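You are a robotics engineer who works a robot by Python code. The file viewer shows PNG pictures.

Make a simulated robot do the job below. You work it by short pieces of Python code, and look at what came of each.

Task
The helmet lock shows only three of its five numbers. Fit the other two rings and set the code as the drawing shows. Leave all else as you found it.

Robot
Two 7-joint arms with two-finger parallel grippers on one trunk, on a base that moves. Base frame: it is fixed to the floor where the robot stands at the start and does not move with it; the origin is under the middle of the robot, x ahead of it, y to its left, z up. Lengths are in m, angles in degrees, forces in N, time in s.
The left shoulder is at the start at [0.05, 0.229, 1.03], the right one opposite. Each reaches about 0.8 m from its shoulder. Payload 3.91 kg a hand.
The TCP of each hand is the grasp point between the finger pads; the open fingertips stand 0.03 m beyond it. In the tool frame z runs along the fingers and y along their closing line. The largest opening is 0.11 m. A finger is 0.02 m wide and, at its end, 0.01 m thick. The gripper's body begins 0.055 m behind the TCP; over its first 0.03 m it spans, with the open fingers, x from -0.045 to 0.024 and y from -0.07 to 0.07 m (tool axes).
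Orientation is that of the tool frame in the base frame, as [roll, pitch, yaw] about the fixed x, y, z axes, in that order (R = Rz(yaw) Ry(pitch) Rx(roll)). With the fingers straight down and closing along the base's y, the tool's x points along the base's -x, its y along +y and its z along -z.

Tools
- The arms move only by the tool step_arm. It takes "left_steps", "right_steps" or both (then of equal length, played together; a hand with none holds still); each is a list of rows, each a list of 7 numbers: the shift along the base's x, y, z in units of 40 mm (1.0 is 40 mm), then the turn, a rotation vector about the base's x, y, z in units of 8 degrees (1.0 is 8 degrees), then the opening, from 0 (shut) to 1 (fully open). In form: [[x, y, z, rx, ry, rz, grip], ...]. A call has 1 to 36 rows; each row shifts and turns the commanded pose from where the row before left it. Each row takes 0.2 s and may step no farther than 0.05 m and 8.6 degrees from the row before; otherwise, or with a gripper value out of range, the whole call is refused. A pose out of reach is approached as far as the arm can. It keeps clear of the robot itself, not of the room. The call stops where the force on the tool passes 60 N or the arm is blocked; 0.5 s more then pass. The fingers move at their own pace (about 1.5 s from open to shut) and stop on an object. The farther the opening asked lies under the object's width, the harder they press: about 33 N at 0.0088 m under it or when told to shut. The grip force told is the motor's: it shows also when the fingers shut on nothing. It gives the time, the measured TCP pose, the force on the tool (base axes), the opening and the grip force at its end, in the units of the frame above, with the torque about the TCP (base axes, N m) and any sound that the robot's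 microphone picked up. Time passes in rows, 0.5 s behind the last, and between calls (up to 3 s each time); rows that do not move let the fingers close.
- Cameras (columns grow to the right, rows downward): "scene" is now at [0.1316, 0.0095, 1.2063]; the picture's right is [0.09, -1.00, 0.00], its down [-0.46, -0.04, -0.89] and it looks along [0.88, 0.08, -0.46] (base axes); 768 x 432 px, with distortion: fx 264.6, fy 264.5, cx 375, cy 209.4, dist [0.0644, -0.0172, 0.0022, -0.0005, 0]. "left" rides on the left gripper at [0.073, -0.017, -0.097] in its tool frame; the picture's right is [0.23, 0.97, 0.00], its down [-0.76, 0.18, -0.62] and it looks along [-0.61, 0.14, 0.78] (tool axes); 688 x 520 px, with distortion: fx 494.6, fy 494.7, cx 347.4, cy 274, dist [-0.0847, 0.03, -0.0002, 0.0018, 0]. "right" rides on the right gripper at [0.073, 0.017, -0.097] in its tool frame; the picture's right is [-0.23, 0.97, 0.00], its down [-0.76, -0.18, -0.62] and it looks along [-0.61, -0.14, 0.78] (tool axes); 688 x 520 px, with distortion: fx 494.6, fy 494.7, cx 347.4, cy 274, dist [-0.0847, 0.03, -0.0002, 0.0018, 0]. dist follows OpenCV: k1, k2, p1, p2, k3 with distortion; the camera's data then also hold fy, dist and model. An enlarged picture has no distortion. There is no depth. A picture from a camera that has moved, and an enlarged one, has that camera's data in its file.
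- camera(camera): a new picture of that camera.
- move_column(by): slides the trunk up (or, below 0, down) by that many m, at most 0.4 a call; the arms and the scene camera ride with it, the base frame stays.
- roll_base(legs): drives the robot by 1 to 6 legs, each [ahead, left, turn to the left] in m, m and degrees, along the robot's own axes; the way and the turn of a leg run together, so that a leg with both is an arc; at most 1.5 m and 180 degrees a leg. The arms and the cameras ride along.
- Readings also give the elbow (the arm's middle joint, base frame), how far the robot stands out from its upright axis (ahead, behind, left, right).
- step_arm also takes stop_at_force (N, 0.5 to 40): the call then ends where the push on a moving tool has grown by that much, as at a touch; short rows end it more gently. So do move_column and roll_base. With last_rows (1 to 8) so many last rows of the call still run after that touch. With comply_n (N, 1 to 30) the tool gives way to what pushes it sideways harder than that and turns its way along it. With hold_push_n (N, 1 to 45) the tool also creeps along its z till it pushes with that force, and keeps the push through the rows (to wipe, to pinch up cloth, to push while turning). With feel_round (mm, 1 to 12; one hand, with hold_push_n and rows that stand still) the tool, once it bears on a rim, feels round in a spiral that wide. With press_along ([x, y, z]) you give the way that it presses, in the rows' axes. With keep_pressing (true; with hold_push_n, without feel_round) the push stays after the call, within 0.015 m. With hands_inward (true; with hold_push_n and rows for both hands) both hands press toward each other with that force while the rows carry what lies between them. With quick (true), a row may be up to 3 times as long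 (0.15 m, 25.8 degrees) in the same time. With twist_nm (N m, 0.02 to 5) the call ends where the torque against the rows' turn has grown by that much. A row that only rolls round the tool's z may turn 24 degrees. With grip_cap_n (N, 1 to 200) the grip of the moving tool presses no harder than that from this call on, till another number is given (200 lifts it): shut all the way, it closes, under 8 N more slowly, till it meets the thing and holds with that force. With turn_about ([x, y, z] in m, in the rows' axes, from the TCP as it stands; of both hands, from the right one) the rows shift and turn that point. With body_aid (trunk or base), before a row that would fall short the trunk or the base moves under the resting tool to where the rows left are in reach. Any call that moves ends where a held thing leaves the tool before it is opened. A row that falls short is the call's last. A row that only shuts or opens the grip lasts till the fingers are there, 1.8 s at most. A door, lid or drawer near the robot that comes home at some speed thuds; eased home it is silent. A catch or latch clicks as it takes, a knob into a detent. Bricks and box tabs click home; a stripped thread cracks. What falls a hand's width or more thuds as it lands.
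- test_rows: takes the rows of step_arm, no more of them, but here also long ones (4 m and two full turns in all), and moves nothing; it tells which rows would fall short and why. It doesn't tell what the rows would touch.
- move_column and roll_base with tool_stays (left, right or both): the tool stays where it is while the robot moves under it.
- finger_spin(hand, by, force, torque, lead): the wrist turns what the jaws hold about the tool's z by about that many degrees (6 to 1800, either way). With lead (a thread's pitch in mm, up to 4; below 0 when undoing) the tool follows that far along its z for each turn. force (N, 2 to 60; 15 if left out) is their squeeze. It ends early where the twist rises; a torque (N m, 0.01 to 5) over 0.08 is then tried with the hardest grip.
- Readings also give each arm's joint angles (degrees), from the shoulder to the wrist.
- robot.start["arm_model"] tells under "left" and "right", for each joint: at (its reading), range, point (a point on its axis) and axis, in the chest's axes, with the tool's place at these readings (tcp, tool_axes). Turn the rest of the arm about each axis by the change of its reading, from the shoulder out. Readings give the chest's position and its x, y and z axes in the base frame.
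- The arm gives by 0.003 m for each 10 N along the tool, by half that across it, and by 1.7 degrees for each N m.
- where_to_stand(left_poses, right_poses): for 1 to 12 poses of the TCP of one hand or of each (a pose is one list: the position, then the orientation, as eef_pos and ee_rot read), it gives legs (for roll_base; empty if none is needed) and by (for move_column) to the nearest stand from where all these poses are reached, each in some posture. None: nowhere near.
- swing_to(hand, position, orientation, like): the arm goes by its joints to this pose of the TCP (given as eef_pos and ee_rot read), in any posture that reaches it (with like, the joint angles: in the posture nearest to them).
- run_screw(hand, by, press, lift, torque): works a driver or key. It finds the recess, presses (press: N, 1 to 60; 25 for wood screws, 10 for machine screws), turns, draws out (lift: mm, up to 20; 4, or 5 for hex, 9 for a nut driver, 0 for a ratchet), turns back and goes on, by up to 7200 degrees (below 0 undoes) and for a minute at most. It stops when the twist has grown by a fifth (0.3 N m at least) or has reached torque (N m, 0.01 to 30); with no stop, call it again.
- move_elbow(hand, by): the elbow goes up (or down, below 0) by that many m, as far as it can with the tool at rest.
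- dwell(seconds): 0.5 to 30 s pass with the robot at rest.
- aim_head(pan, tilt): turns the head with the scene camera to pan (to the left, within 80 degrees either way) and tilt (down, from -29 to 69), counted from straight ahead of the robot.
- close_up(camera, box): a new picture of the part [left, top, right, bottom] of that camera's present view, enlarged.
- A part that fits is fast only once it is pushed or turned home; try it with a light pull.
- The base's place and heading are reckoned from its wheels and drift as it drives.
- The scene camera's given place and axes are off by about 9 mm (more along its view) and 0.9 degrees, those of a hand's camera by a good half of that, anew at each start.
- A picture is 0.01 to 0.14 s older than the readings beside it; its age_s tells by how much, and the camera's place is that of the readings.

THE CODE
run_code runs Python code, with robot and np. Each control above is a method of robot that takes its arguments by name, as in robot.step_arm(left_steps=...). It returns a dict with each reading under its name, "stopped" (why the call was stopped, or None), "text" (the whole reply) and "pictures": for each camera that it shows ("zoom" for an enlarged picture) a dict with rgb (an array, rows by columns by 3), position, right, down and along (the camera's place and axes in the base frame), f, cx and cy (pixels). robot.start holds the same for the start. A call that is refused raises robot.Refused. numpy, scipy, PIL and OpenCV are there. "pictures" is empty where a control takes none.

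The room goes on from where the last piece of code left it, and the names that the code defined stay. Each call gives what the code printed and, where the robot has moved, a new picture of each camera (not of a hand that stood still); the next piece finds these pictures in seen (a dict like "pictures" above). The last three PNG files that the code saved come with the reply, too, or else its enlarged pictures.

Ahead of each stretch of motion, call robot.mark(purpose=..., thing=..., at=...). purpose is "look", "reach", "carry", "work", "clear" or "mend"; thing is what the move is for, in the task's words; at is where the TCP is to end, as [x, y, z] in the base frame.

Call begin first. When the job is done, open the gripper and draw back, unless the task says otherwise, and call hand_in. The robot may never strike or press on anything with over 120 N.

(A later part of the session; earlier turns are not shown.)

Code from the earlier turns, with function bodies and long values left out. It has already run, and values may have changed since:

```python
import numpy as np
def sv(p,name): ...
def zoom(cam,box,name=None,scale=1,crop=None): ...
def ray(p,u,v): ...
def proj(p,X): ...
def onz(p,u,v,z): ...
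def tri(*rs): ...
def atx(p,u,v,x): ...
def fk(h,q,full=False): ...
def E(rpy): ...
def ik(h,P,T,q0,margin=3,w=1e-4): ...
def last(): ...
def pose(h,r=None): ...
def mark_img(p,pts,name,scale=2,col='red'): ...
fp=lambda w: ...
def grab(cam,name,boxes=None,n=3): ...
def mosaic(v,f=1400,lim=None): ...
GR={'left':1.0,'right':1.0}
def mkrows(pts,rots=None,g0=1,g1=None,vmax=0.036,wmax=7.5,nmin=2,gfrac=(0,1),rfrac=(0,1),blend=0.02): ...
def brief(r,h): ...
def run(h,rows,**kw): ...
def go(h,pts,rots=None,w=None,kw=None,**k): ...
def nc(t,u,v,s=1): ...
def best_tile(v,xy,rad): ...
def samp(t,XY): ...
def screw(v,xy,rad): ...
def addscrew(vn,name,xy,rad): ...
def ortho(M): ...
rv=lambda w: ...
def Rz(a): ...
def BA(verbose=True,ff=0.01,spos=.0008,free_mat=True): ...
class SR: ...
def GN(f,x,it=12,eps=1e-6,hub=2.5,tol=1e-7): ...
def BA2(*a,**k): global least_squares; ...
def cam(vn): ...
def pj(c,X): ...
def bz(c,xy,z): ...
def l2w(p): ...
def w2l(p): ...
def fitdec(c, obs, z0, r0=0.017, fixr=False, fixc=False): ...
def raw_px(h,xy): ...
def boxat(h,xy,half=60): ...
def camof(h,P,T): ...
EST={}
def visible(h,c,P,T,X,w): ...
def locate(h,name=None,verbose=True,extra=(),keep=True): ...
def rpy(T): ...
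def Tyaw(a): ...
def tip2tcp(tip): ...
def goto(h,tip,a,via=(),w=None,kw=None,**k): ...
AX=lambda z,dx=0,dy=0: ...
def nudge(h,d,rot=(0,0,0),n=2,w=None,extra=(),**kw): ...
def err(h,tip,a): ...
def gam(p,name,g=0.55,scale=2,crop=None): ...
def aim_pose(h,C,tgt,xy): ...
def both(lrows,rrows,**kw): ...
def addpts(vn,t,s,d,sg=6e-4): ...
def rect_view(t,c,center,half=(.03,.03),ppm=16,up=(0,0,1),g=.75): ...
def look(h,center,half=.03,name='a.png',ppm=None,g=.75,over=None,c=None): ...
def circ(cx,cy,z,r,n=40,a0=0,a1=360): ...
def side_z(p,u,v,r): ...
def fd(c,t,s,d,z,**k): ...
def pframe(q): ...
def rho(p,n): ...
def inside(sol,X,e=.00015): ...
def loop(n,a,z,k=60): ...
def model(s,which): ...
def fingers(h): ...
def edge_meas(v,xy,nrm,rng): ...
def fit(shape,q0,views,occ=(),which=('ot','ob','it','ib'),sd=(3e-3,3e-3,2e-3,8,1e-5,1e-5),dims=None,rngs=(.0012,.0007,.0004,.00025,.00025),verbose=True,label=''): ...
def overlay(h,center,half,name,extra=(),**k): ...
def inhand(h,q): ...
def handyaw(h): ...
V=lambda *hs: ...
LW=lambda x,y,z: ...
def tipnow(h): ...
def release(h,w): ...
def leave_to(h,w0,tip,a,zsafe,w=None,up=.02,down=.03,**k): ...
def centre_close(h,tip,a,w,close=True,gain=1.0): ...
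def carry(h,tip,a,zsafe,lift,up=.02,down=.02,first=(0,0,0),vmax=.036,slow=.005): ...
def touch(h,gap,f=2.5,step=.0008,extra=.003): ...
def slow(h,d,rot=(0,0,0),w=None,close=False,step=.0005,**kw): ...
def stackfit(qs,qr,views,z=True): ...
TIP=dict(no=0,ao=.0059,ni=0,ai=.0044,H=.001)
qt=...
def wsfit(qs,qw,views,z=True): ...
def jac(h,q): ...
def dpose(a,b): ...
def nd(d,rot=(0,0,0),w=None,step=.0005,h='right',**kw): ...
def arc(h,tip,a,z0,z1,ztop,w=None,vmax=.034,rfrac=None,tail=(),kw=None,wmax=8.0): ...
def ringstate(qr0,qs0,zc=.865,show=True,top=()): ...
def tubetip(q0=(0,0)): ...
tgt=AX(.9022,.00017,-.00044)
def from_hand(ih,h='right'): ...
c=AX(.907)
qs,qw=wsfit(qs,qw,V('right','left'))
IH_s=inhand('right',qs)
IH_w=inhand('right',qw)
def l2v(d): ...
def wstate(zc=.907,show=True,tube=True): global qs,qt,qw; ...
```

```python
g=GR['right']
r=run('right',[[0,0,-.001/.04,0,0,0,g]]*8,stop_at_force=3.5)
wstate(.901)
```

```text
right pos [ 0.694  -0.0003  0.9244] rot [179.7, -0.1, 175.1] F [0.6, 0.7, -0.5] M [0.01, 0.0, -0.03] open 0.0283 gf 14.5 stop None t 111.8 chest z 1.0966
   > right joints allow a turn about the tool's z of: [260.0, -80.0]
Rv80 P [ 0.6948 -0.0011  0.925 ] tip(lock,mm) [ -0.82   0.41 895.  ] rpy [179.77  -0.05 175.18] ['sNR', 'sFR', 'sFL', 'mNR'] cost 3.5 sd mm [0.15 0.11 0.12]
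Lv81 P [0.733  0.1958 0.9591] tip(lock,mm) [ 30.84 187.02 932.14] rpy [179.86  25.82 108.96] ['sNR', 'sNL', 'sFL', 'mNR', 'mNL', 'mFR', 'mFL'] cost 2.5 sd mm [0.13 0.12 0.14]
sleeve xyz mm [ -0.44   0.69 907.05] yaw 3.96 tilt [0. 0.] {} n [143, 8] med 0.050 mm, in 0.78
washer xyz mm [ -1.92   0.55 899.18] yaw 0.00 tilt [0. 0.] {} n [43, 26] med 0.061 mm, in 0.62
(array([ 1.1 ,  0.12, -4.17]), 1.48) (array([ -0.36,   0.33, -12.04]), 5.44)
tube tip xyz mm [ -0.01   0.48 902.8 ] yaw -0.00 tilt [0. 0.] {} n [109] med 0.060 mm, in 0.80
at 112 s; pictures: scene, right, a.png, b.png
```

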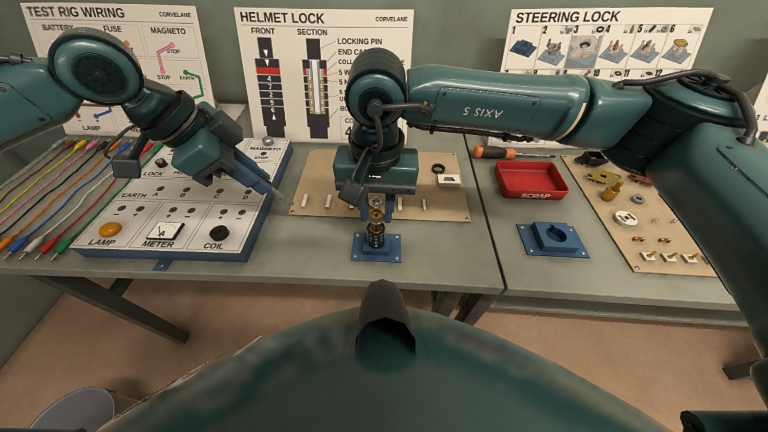

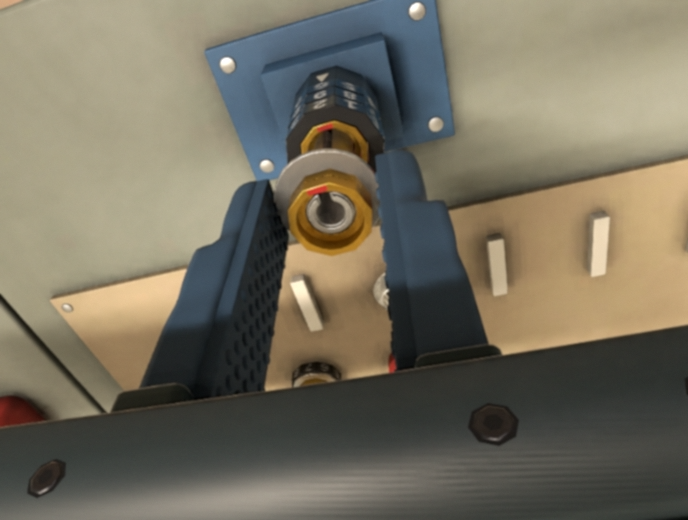

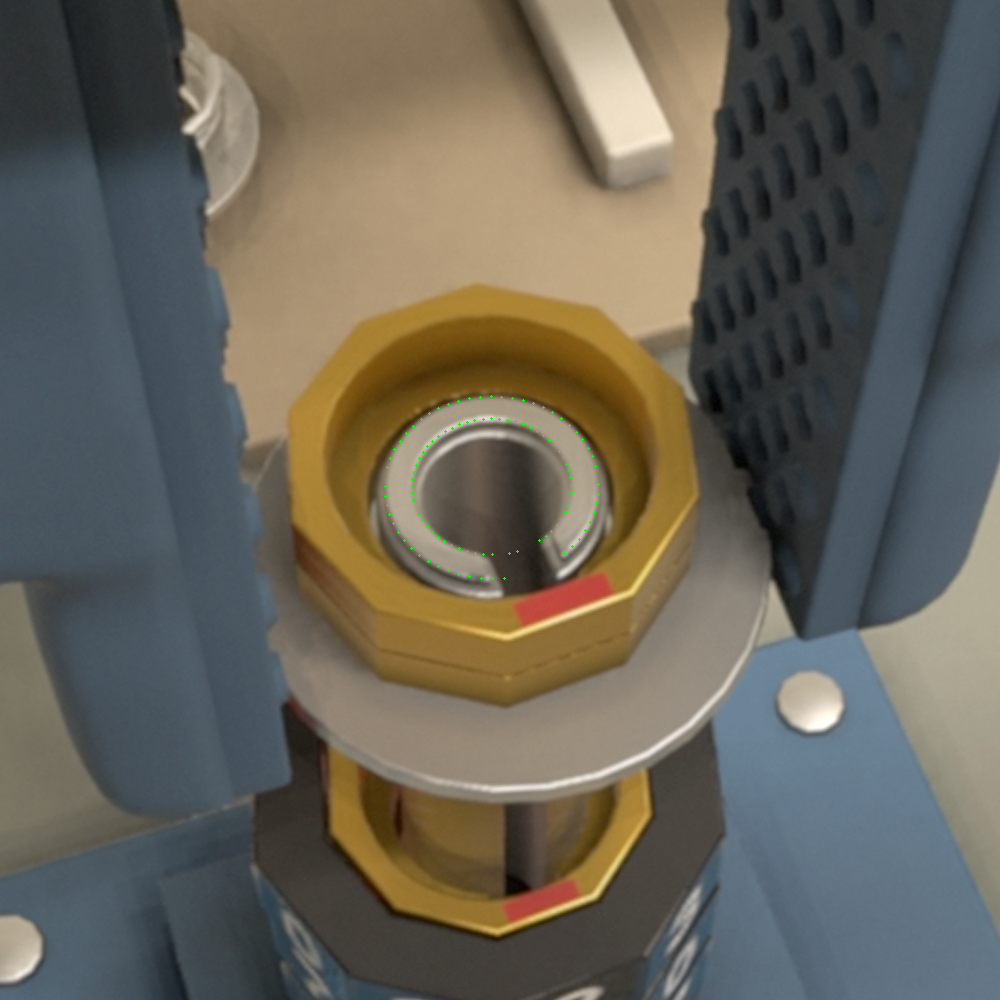

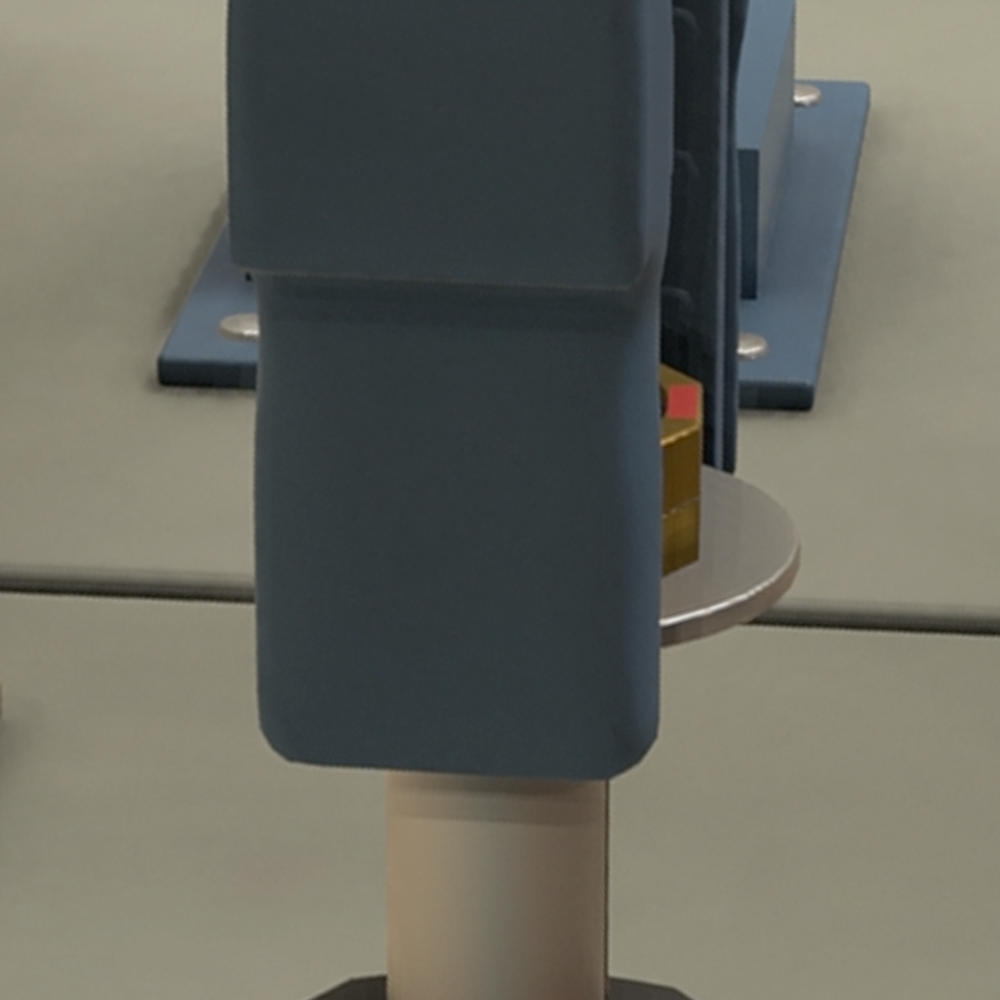

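```python
IH_s=inhand('right',qs);IH_w=inhand('right',qw)
d=l2v([.0011,-.0002,-(tipnow('right')[2]-.8657)])
r=go('right',[d],vmax=.0045,kw=dict(stop_at_force=3.5))
wstate(.872,tube=False)
```

```text
right pos [ 0.6975 -0.0036  0.8952] rot [179.7, -0.1, 175.1] F [-0.1, 1.1, -0.9] M [0.02, 0.0, -0.01] open 0.0283 gf 14.2 stop None t 114.1 chest z 1.0966
   > right joints allow a turn about the tool's z of: [260.0, -80.0]
Rv82 P [ 0.6958 -0.0029  0.8953] tip(lock,mm) [  0.25  -1.34 865.31] rpy [179.74  -0.07 175.21] ['sNR', 'sNL', 'sFL', 'mNR'] cost 4.6 sd mm [0.1  0.07 0.08]
Lv83 P [0.733  0.1958 0.9592] tip(lock,mm) [ 30.81 187.01 932.16] rpy [179.85  25.82 108.96] ['sNR', 'sNL', 'sFL', 'mNL', 'mFL'] cost 2.2 sd mm [0.15 0.15 0.16]
sleeve xyz mm [  1.58  -1.68 876.68] yaw 2.95 tilt [-0.  0.] {} n [68] med 0.088 mm, in 0.51
washer xyz mm [ -0.63  -1.41 868.67] yaw -0.00 tilt [ 0. -0.] {} n [42, 11] med 0.051 mm, in 0.74
(array([ 0.88, -0.08, -3.36]), 1.45) (array([ -1.33,  -0.26, -11.38]), 4.4)
at 114 s; pictures: scene, right, a.png, b.png
```

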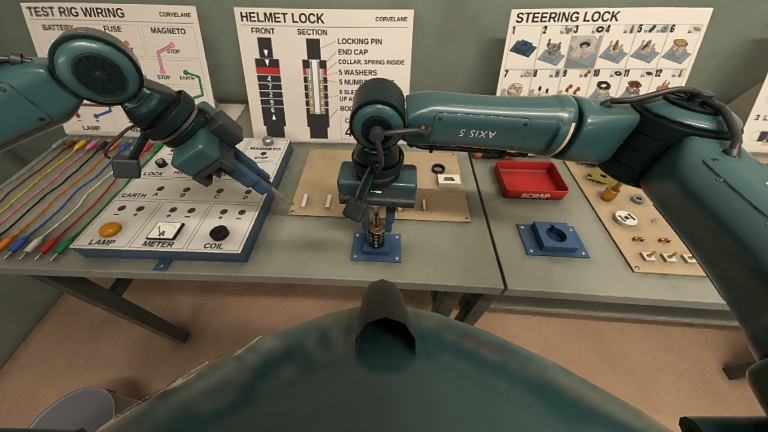

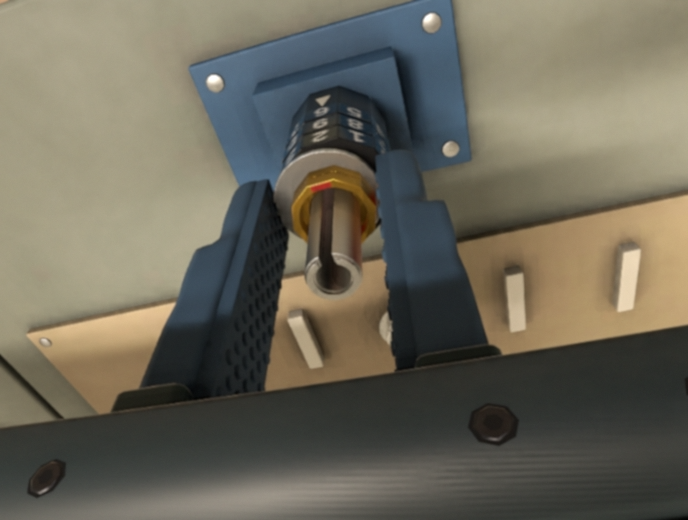

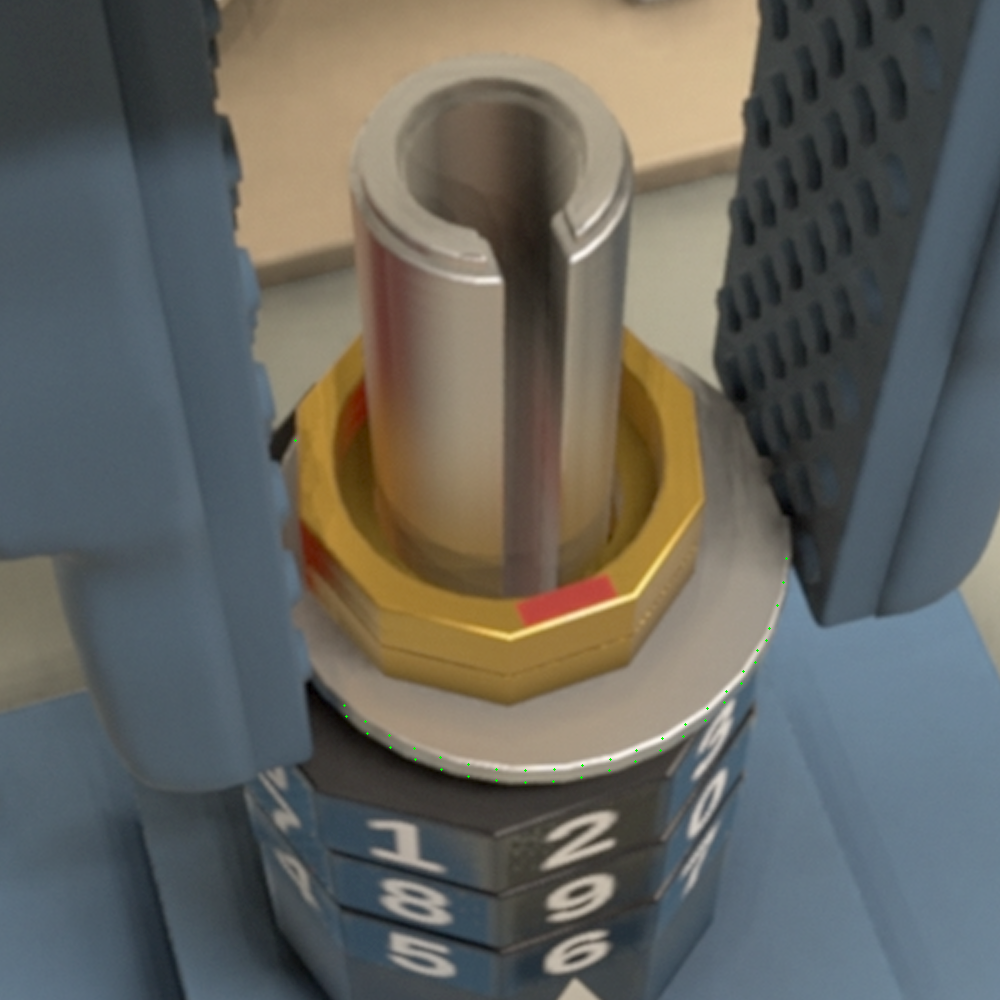

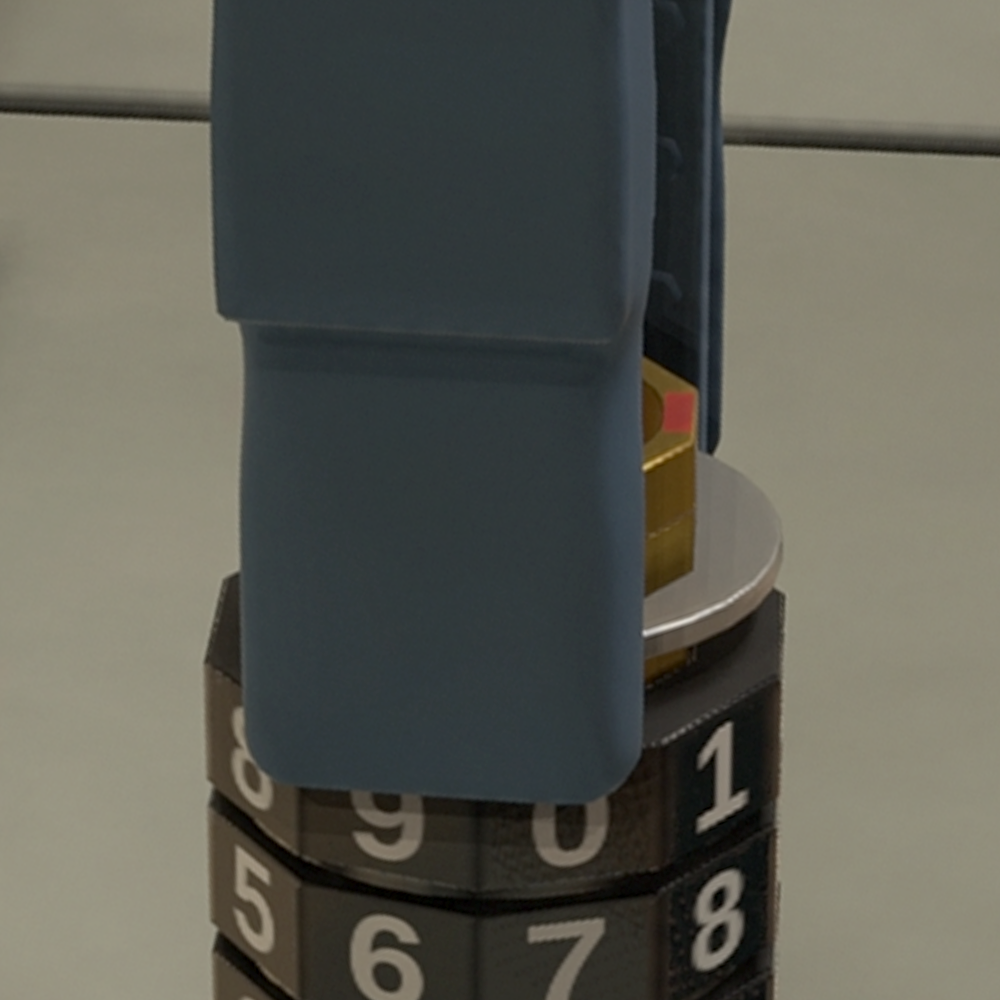

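```python
r=slow('right',l2v([0,.0016]))
v=locate('right');vL=locate('left');c=AX(.872)
look('right',c,.028,None);look('left',c,.028,None)
qs=np.r_[0,0.0005,from_hand(IH_s)[2],3.8];qw=from_hand(IH_w)
qs,qw=wsfit(qs,qw,V('right','left'),z=False)
overlay('right',c,.028,'a.png')
```

```text
nudge mm [0.09 1.6  0.  ] [0 0 0]
right pos [ 0.6959 -0.0007  0.8955] rot [179.7, -0.1, 175.1] F [0.1, 0.4, 0.4] M [0.02, 0.0, 0.02] open 0.0283 gf 13.7 stop None t 115.1 chest z 1.0966
   > right joints allow a turn about the tool's z of: [260.0, -80.0]
Rv84 P [ 0.6965 -0.0006  0.8961] tip(lock,mm) [  0.79   1.03 866.14] rpy [179.75  -0.04 175.22] ['sNR', 'sNL', 'sFL', 'mNR'] cost 2.1 sd mm [0.1  0.07 0.09]
Lv85 P [0.733  0.1959 0.9591] tip(lock,mm) [ 30.85 187.04 932.13] rpy [179.86  25.82 108.96] ['sNR', 'sNL', 'sFL', 'mNL', 'mFL'] cost 2.6 sd mm [0.15 0.15 0.16]
sleeve xyz mm [  0.03   0.85 878.18] yaw 3.85 tilt [0. 0.] {} n [110, 11] med 0.062 mm, in 0.73
washer xyz mm [ -0.43   0.97 870.33] yaw -0.00 tilt [0. 0.] {} n [44, 25] med 0.089 mm, in 0.54
at 115 s; pictures: scene, a.png
```

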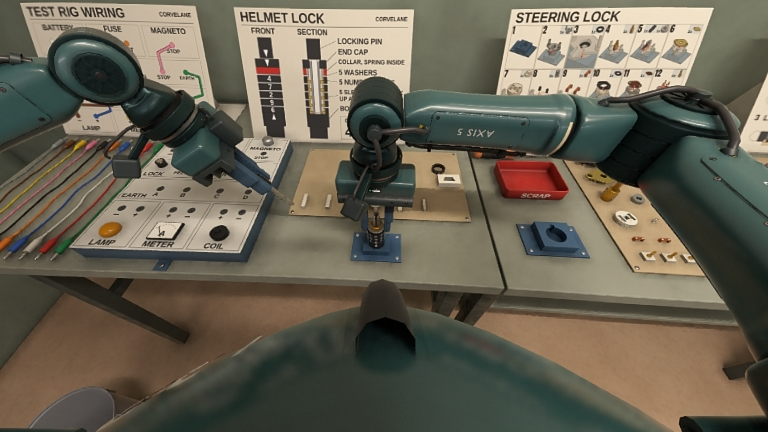

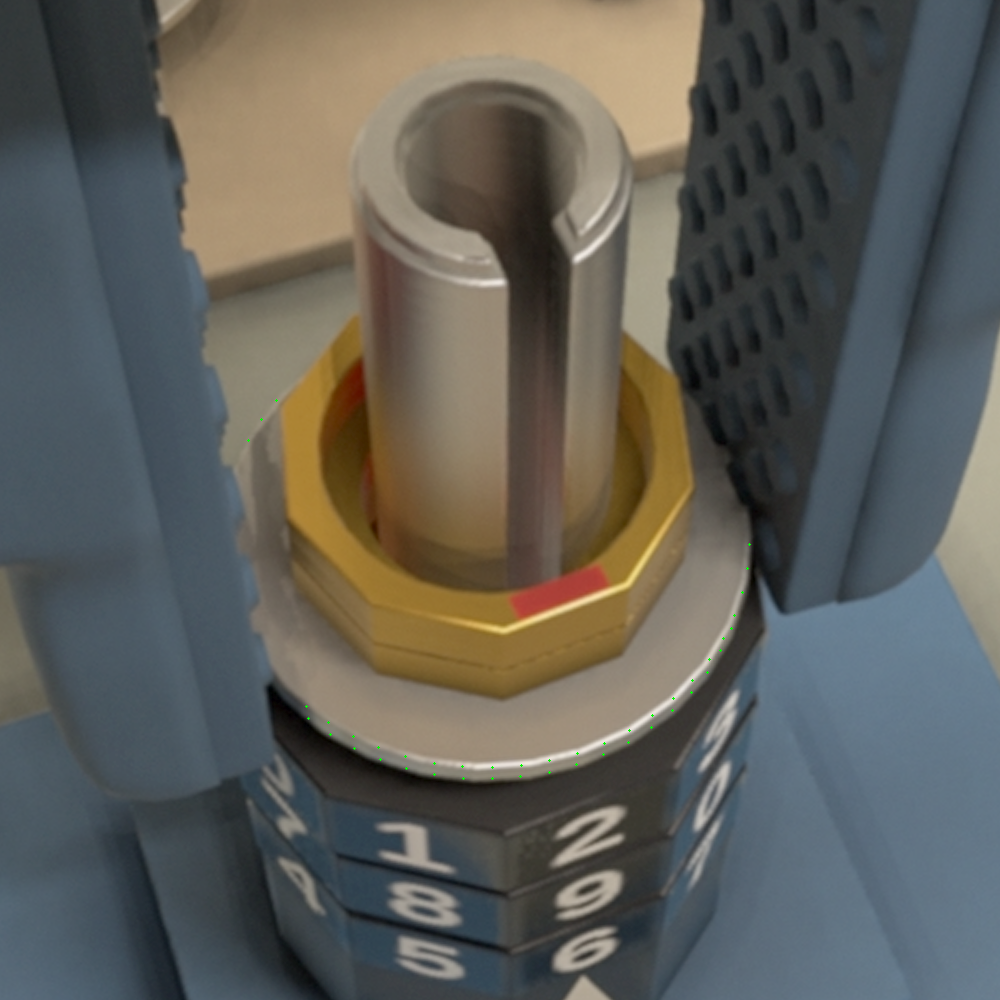

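```python
g=GR['right']
r=run('right',[[0,0,-.0007/.04,0,0,0,g]]*2,stop_at_force=3.5)
v=locate('right')
robot.mark(purpose='clear',thing='washer with sleeve 2',at=list(map(float,EST['right'][0])))
r=run('right',[[0,0,0,0,0,0,.032/.11],[0,0,0,0,0,0,.045/.11]])
v=locate('right');vL=locate('left');c=AX(.870)
look('right',c,.028,None);look('left',c,.028,None)
qs,qw=wsfit([0,0.0004,.8743,3.8],[-.0004,.0006],V('right','left'))
overlay('right',c,.028,'a.png');look('left',c,.028,'b.png')
```

```text
right pos [0.6969 0.0012 0.8959] rot [179.7, -0.1, 175.1] F [-0.2, -0.5, -0.7] M [-0.01, 0.0, 0.0] open 0.0283 gf 14.5 stop stopped in row 2 (right hand): the force on the tool changed by as much as was asked; the commanded pose now lies on the row's line, as far along as the tool got t 116.3 chest z 1.0966
   > right joints allow a turn about the tool's z of: [260.0, -80.0]
   > stopped in row 2 (right hand): the force on the tool changed by as much as was asked; the commanded pose now lies on the row's line, as far along as the tool got
Rv86 P [ 0.6966 -0.0004  0.8953] tip(lock,mm) [  0.92   1.14 865.28] rpy [179.77  -0.06 175.19] ['sNR', 'sNL', 'sFL', 'mNR'] cost 5.4 sd mm [0.1  0.07 0.08]
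right pos [0.6969 0.0012 0.8959] rot [179.7, -0.1, 175.1] F [-0.6, -0.2, 0.9] M [0.01, 0.0, 0.02] open 0.0454 gf 0.0 stop None t 117.0 chest z 1.0966
   > right joints allow a turn about the tool's z of: [260.0, -80.0]
Rv87 P [ 0.6967 -0.0004  0.8953] tip(lock,mm) [  0.95   1.15 865.27] rpy [179.77  -0.07 175.18] ['sNR', 'sNL', 'sFR', 'mNR'] cost 5.3 sd mm [0.11 0.08 0.1 ]
Lv88 P [0.733  0.1959 0.9592] tip(lock,mm) [ 30.84 187.04 932.16] rpy [179.85  25.82 108.95] ['sNR', 'sNL', 'sFL', 'mNL', 'mFL'] cost 2.8 sd mm [0.15 0.15 0.16]
sleeve xyz mm [ -0.07   0.67 874.29] yaw 4.74 tilt [-0. -0.] {} n [108, 20] med 0.053 mm, in 0.73
washer xyz mm [ -0.38   1.37 866.36] yaw 0.00 tilt [ 0. -0.] {} n [58, 25] med 0.053 mm, in 0.73
at 117 s; pictures: scene, right, a.png, b.png
```

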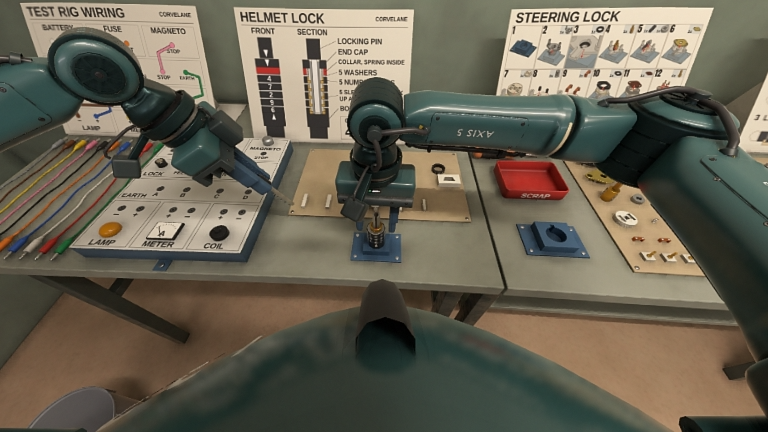

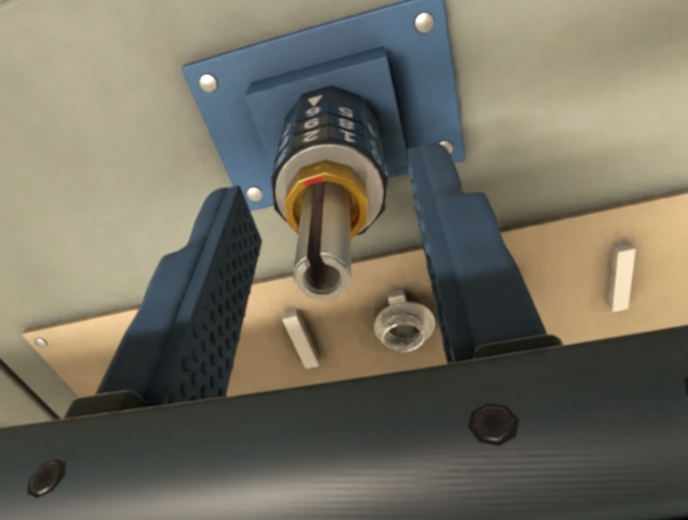

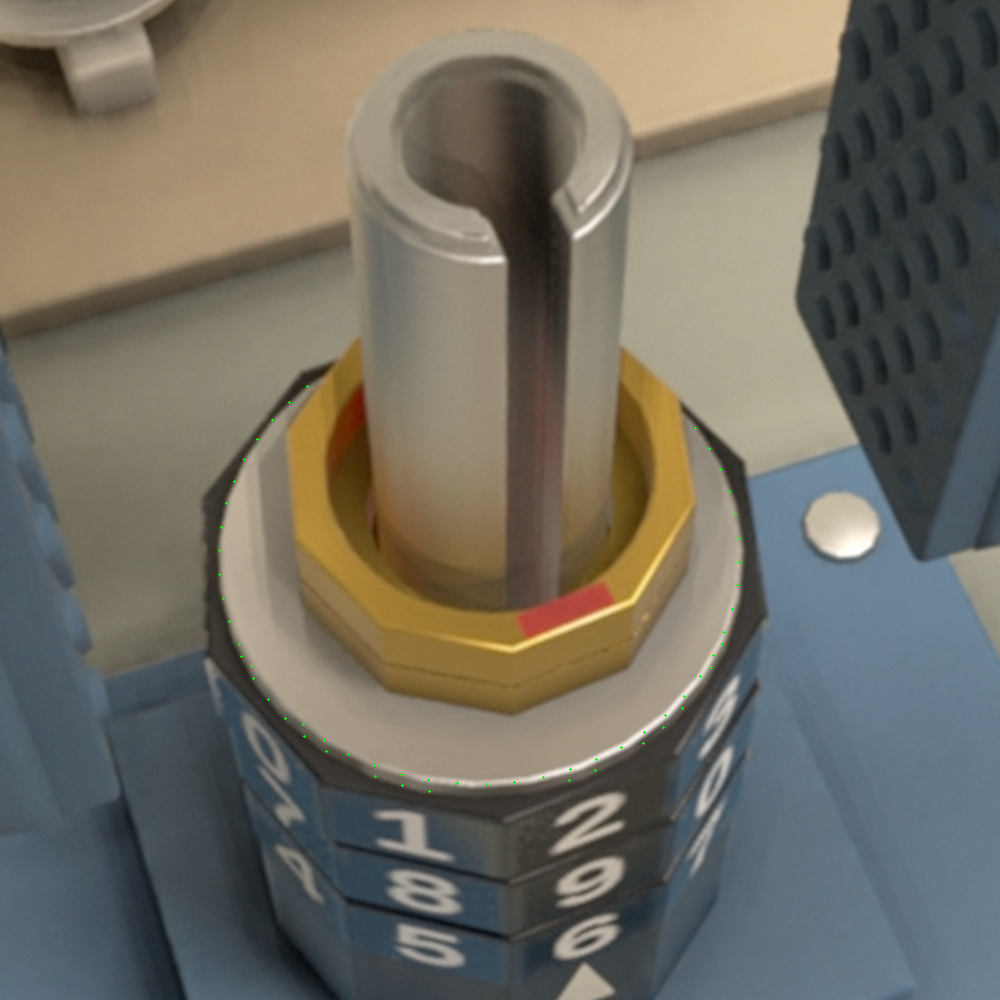

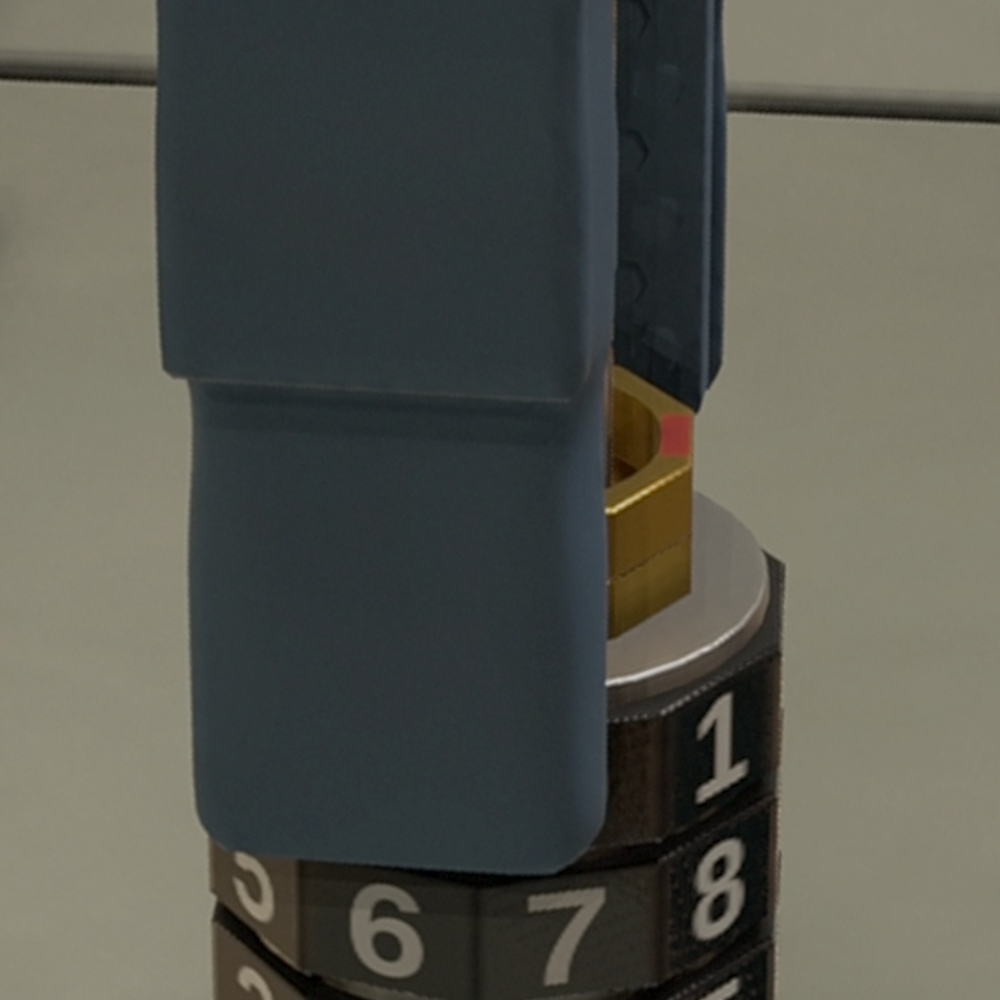

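```python
QS2=qs.copy()
tgt=LW(.1751,-.0614,.8085)
robot.mark(purpose='reach',thing='number ring (7) with washer and sleeve 1',at=list(map(float,tip2tcp(tgt))))
r=arc('right',tgt,20,.905,.835,(.94,.905),tail=(.003,.0015))
v=locate('right');vL=locate('left')
c=LW(.1751,-.0614,.815)
look('right',c,.03,None);look('left',c,.03,None)
qs,qr=stackfit([.1751,-.0614,.8218,2],[.1751,-.0614,.8122,2],V('right'))
print(inhand('right',qr),inhand('right',qs))
overlay('right',c,.03,'a.png')
```

```text
right pos [ 0.8677 -0.0728  0.8385] rot [-179.9, 0.2, -163.4] F [0.1, 0.3, -0.3] M [0.03, -0.01, -0.02] open 0.0454 gf 0.1 stop None t 120.6 chest z 1.0966
   > right joints allow a turn about the tool's z of: [320.0, -20.0]
Rv89 P [ 0.8675 -0.0733  0.8377] tip(lock,mm) [175.86 -61.74 807.71] rpy [180.03   0.13 196.54] ['mFR'] cost 1.6 sd mm [0.43 0.34 0.35]
Lv90 P [0.733  0.1958 0.9591] tip(lock,mm) [ 30.88 187.02 932.12] rpy [179.86  25.82 108.96] ['sNR', 'sNL', 'sFL', 'mNR', 'mNL', 'mFL'] cost 2.7 sd mm [0.15 0.13 0.15]
sleeve xyz mm [174.83 -61.04 822.25] yaw 1.60 tilt [ 0. -0.] {} n [143] med 0.036 mm, in 0.95
ring xyz mm [175.59 -61.08 811.45] yaw 1.73 tilt [-0. -0.] {} n [58] med 0.071 mm, in 0.59
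(array([ 0.02,  0.71, -3.75]), -18.15) (array([  0.7 ,   1.  , -14.55]), -18.28)
at 121 s; pictures: scene, right, a.png
```

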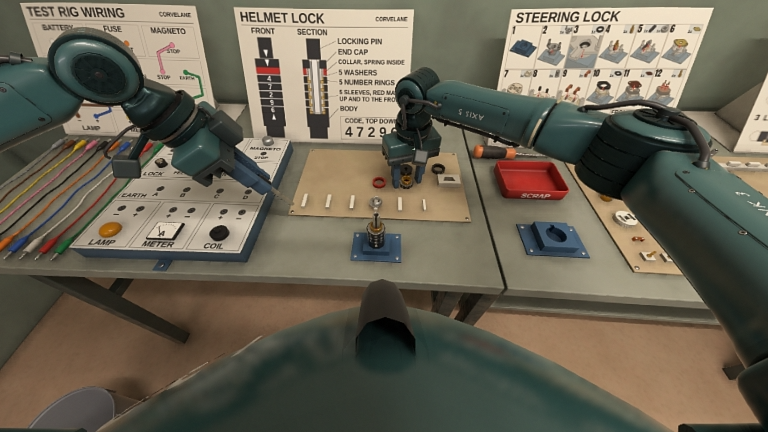

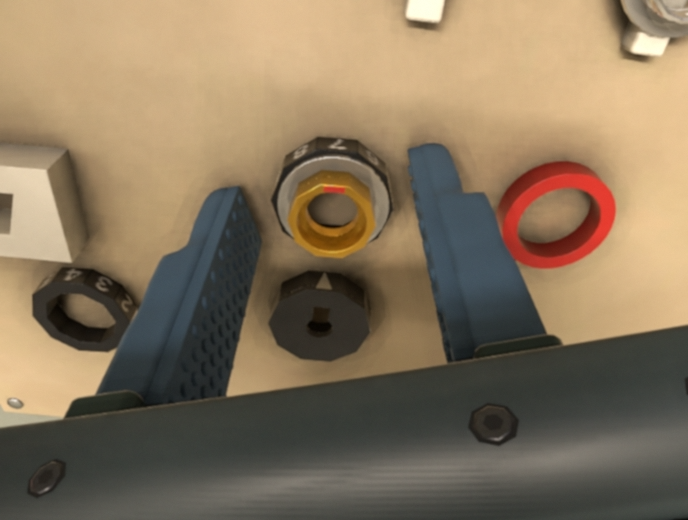

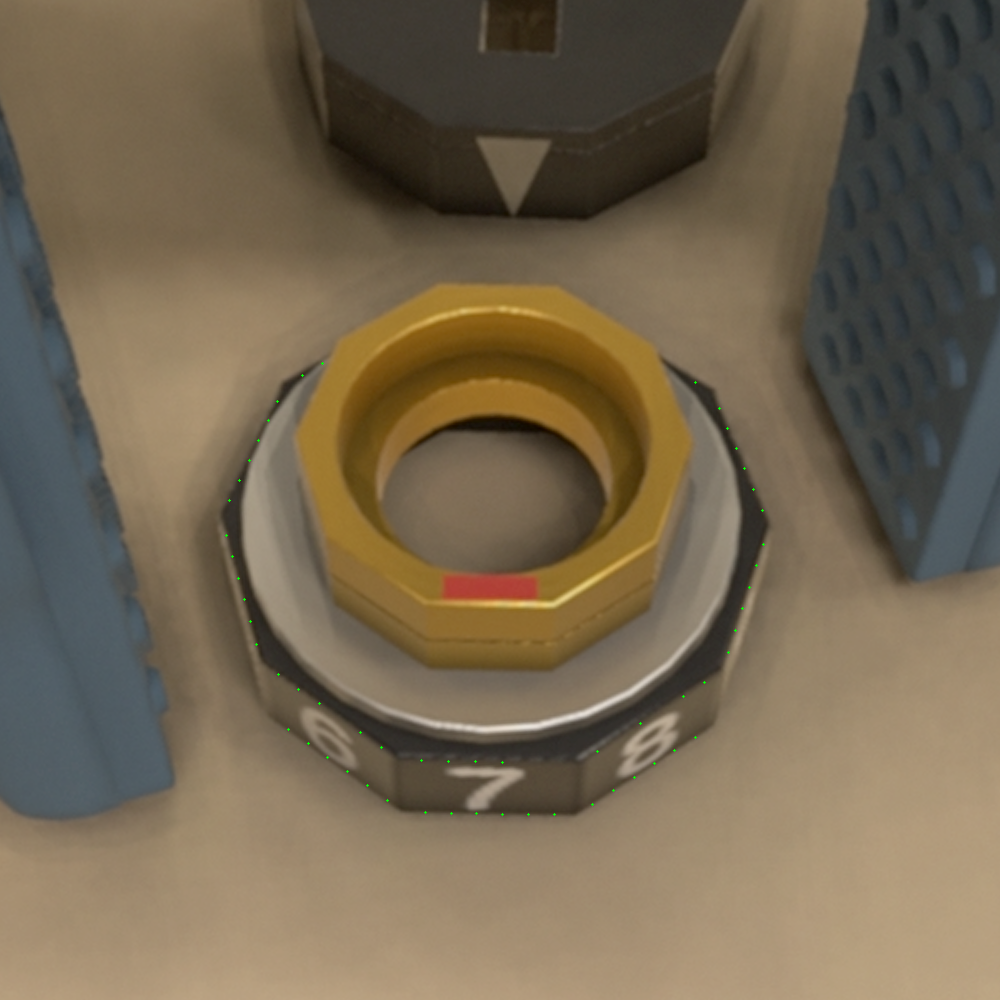

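```python
r=run('right',[[0,0,0,0,0,0,0]],grip_cap_n=7)
v=locate('right');look('right',c,.03,None)
qs,qr=stackfit(qs,np.r_[qr[:2],qs[2]-.0096,qr[3]],V('right'))
IH_r=inhand('right',qr);IH_s=inhand('right',qs);print(IH_r,IH_s)
overlay('right',c,.03,'a.png')
```

```text
right pos [ 0.8676 -0.0727  0.8389] rot [-179.9, 0.2, -163.4] F [0.2, 0.0, 0.7] M [-0.02, -0.02, 0.01] open 0.0317 gf 9.8 stop None t 122.0 chest z 1.0966
   > right joints allow a turn about the tool's z of: [320.0, -20.0]
Rv91 P [ 0.8675 -0.0732  0.8381] tip(lock,mm) [175.78 -61.62 808.12] rpy [180.04   0.13 196.55] ['mFR'] cost 1.5 sd mm [0.43 0.34 0.35]
sleeve xyz mm [175.11 -61.83 822.28] yaw 1.96 tilt [ 0. -0.] {} n [141] med 0.033 mm, in 0.93
ring xyz mm [175.57 -61.72 812.17] yaw 2.47 tilt [0. 0.] {} n [39] med 0.055 mm, in 0.64
(array([ 0.22, -0.03, -4.05]), -17.42) (array([  0.67,   0.02, -14.16]), -17.93)
at 122 s; pictures: scene, right, a.png
```

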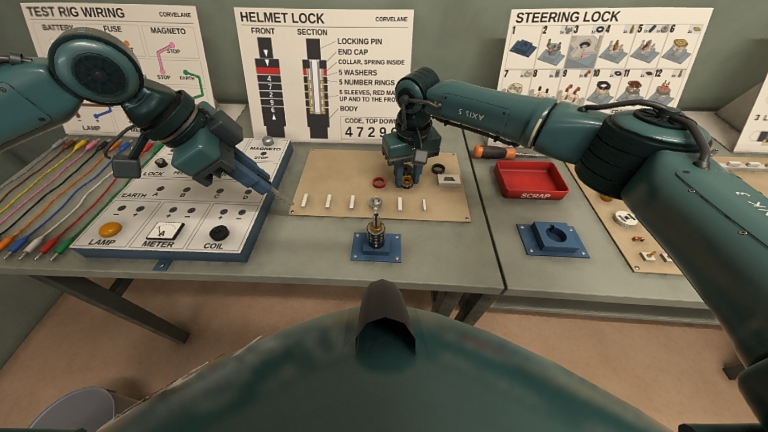

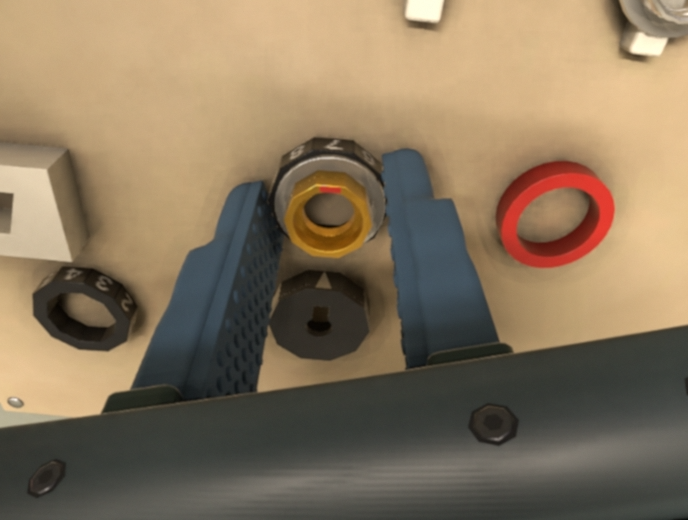

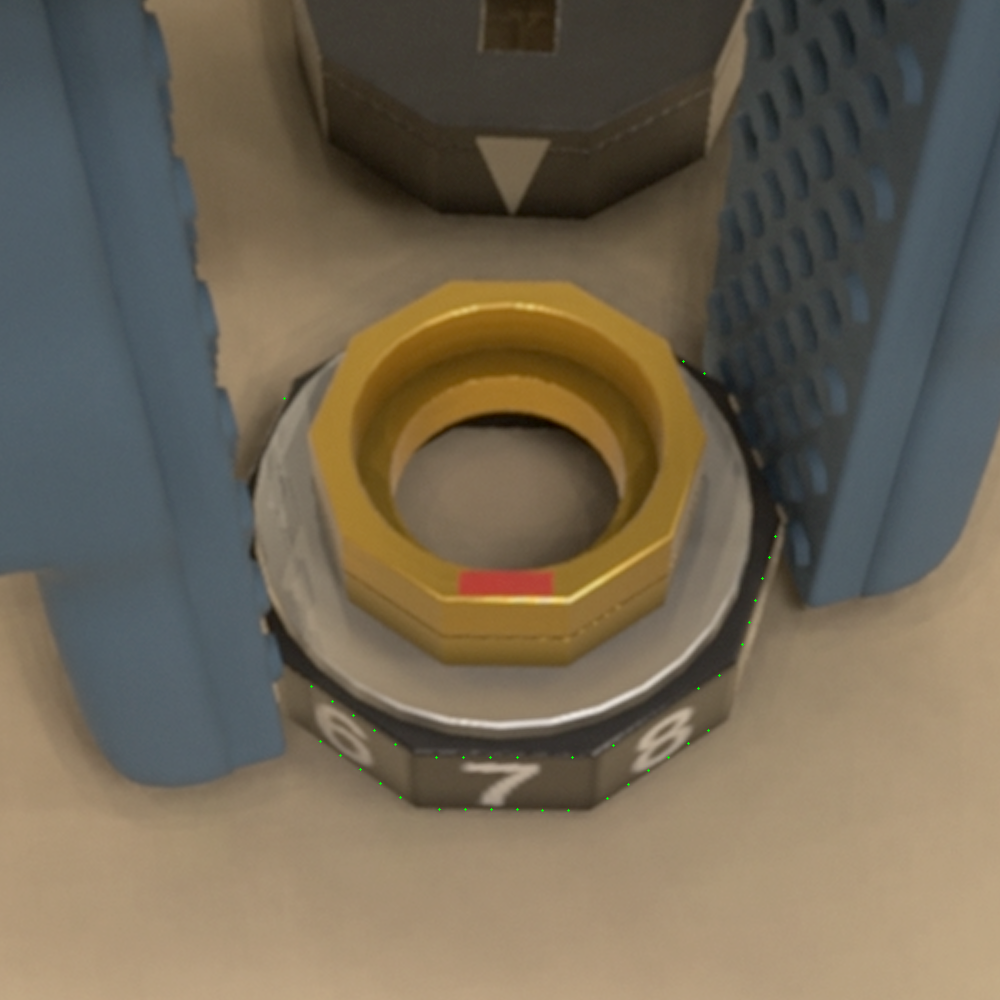

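```python
tgt=AX(.9008,.0004,.0006)
robot.mark(purpose='carry',thing='number ring (7) with washer and sleeve 1',at=list(map(float,tip2tcp(AX(.8697)))))
r=arc('right',tgt,22.3,.83,.917,(.93,.94),vmax=.026,tail=(.003,.002,.001),kw=dict(grip_cap_n=15))
def sstate(zc=.907,show=True,tube=True,s0=None):
    global qs,qr,qt
    v=locate('right');vL=locate('left');c=AX(zc)
    look('right',c,.03,None);look('left',c,.03,None)
    qs=from_hand(IH_s);qr=from_hand(IH_r)
    if s0 is not None: qs[:2]=s0
    qs,qr=stackfit(qs,qr,V('right','left'))
    print(inhand('right',qr),inhand('right',qs))
    if tube: qt=fit(TIP,[-.0001,.0004,.9028,0],V('right'),occ=[('sleeve',qs),('ring',qr)],which=('ot','it'),sd=(1e-3,1e-3,1e-5,1e-3),rngs=(.0006,.0004,.0003,.0002),label='tube tip')
    if show: overlay('right',c,.03,'a.png');look('left',c,.03,'b.png')
sstate()
```

```text
right pos [0.6951 0.0011 0.9299] rot [-180.0, -0.1, -160.9] F [-0.2, -0.6, -0.4] M [0.01, -0.03, -0.01] open 0.0315 gf 16.5 stop None t 126.4 chest z 1.0966
   > right joints allow a turn about the tool's z of: [280.0, -60.0]
Rv92 P [ 0.6957 -0.0002  0.9306] tip(lock,mm) [ -0.05   1.1  900.59] rpy [180.08  -0.13 199.1 ] ['sNR', 'sNL', 'sFR', 'mNL'] cost 3.0 sd mm [0.14 0.12 0.11]
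Lv93 P [0.733  0.1959 0.9591] tip(lock,mm) [ 30.82 187.08 932.13] rpy [179.85  25.82 108.96] ['sNR', 'sNL', 'sFL', 'mNL', 'mFL'] cost 2.6 sd mm [0.15 0.15 0.16]
sleeve xyz mm [ -0.65   0.85 914.79] yaw 4.29 tilt [0. 0.] {} n [140, 26] med 0.051 mm, in 0.81
ring xyz mm [ -0.26   0.82 905.1 ] yaw 3.48 tilt [0. 0.] {} n [43, 23] med 0.098 mm, in 0.53
(array([ 0.31, -0.18, -4.5 ]), -18.96) (array([  0.68,  -0.01, -14.2 ]), -18.15)
tube tip xyz mm [ -0.25   0.15 902.8 ] yaw 0.00 tilt [0. 0.] {} n [61] med 0.046 mm, in 0.82
at 126 s; pictures: scene, right, a.png, b.png
```

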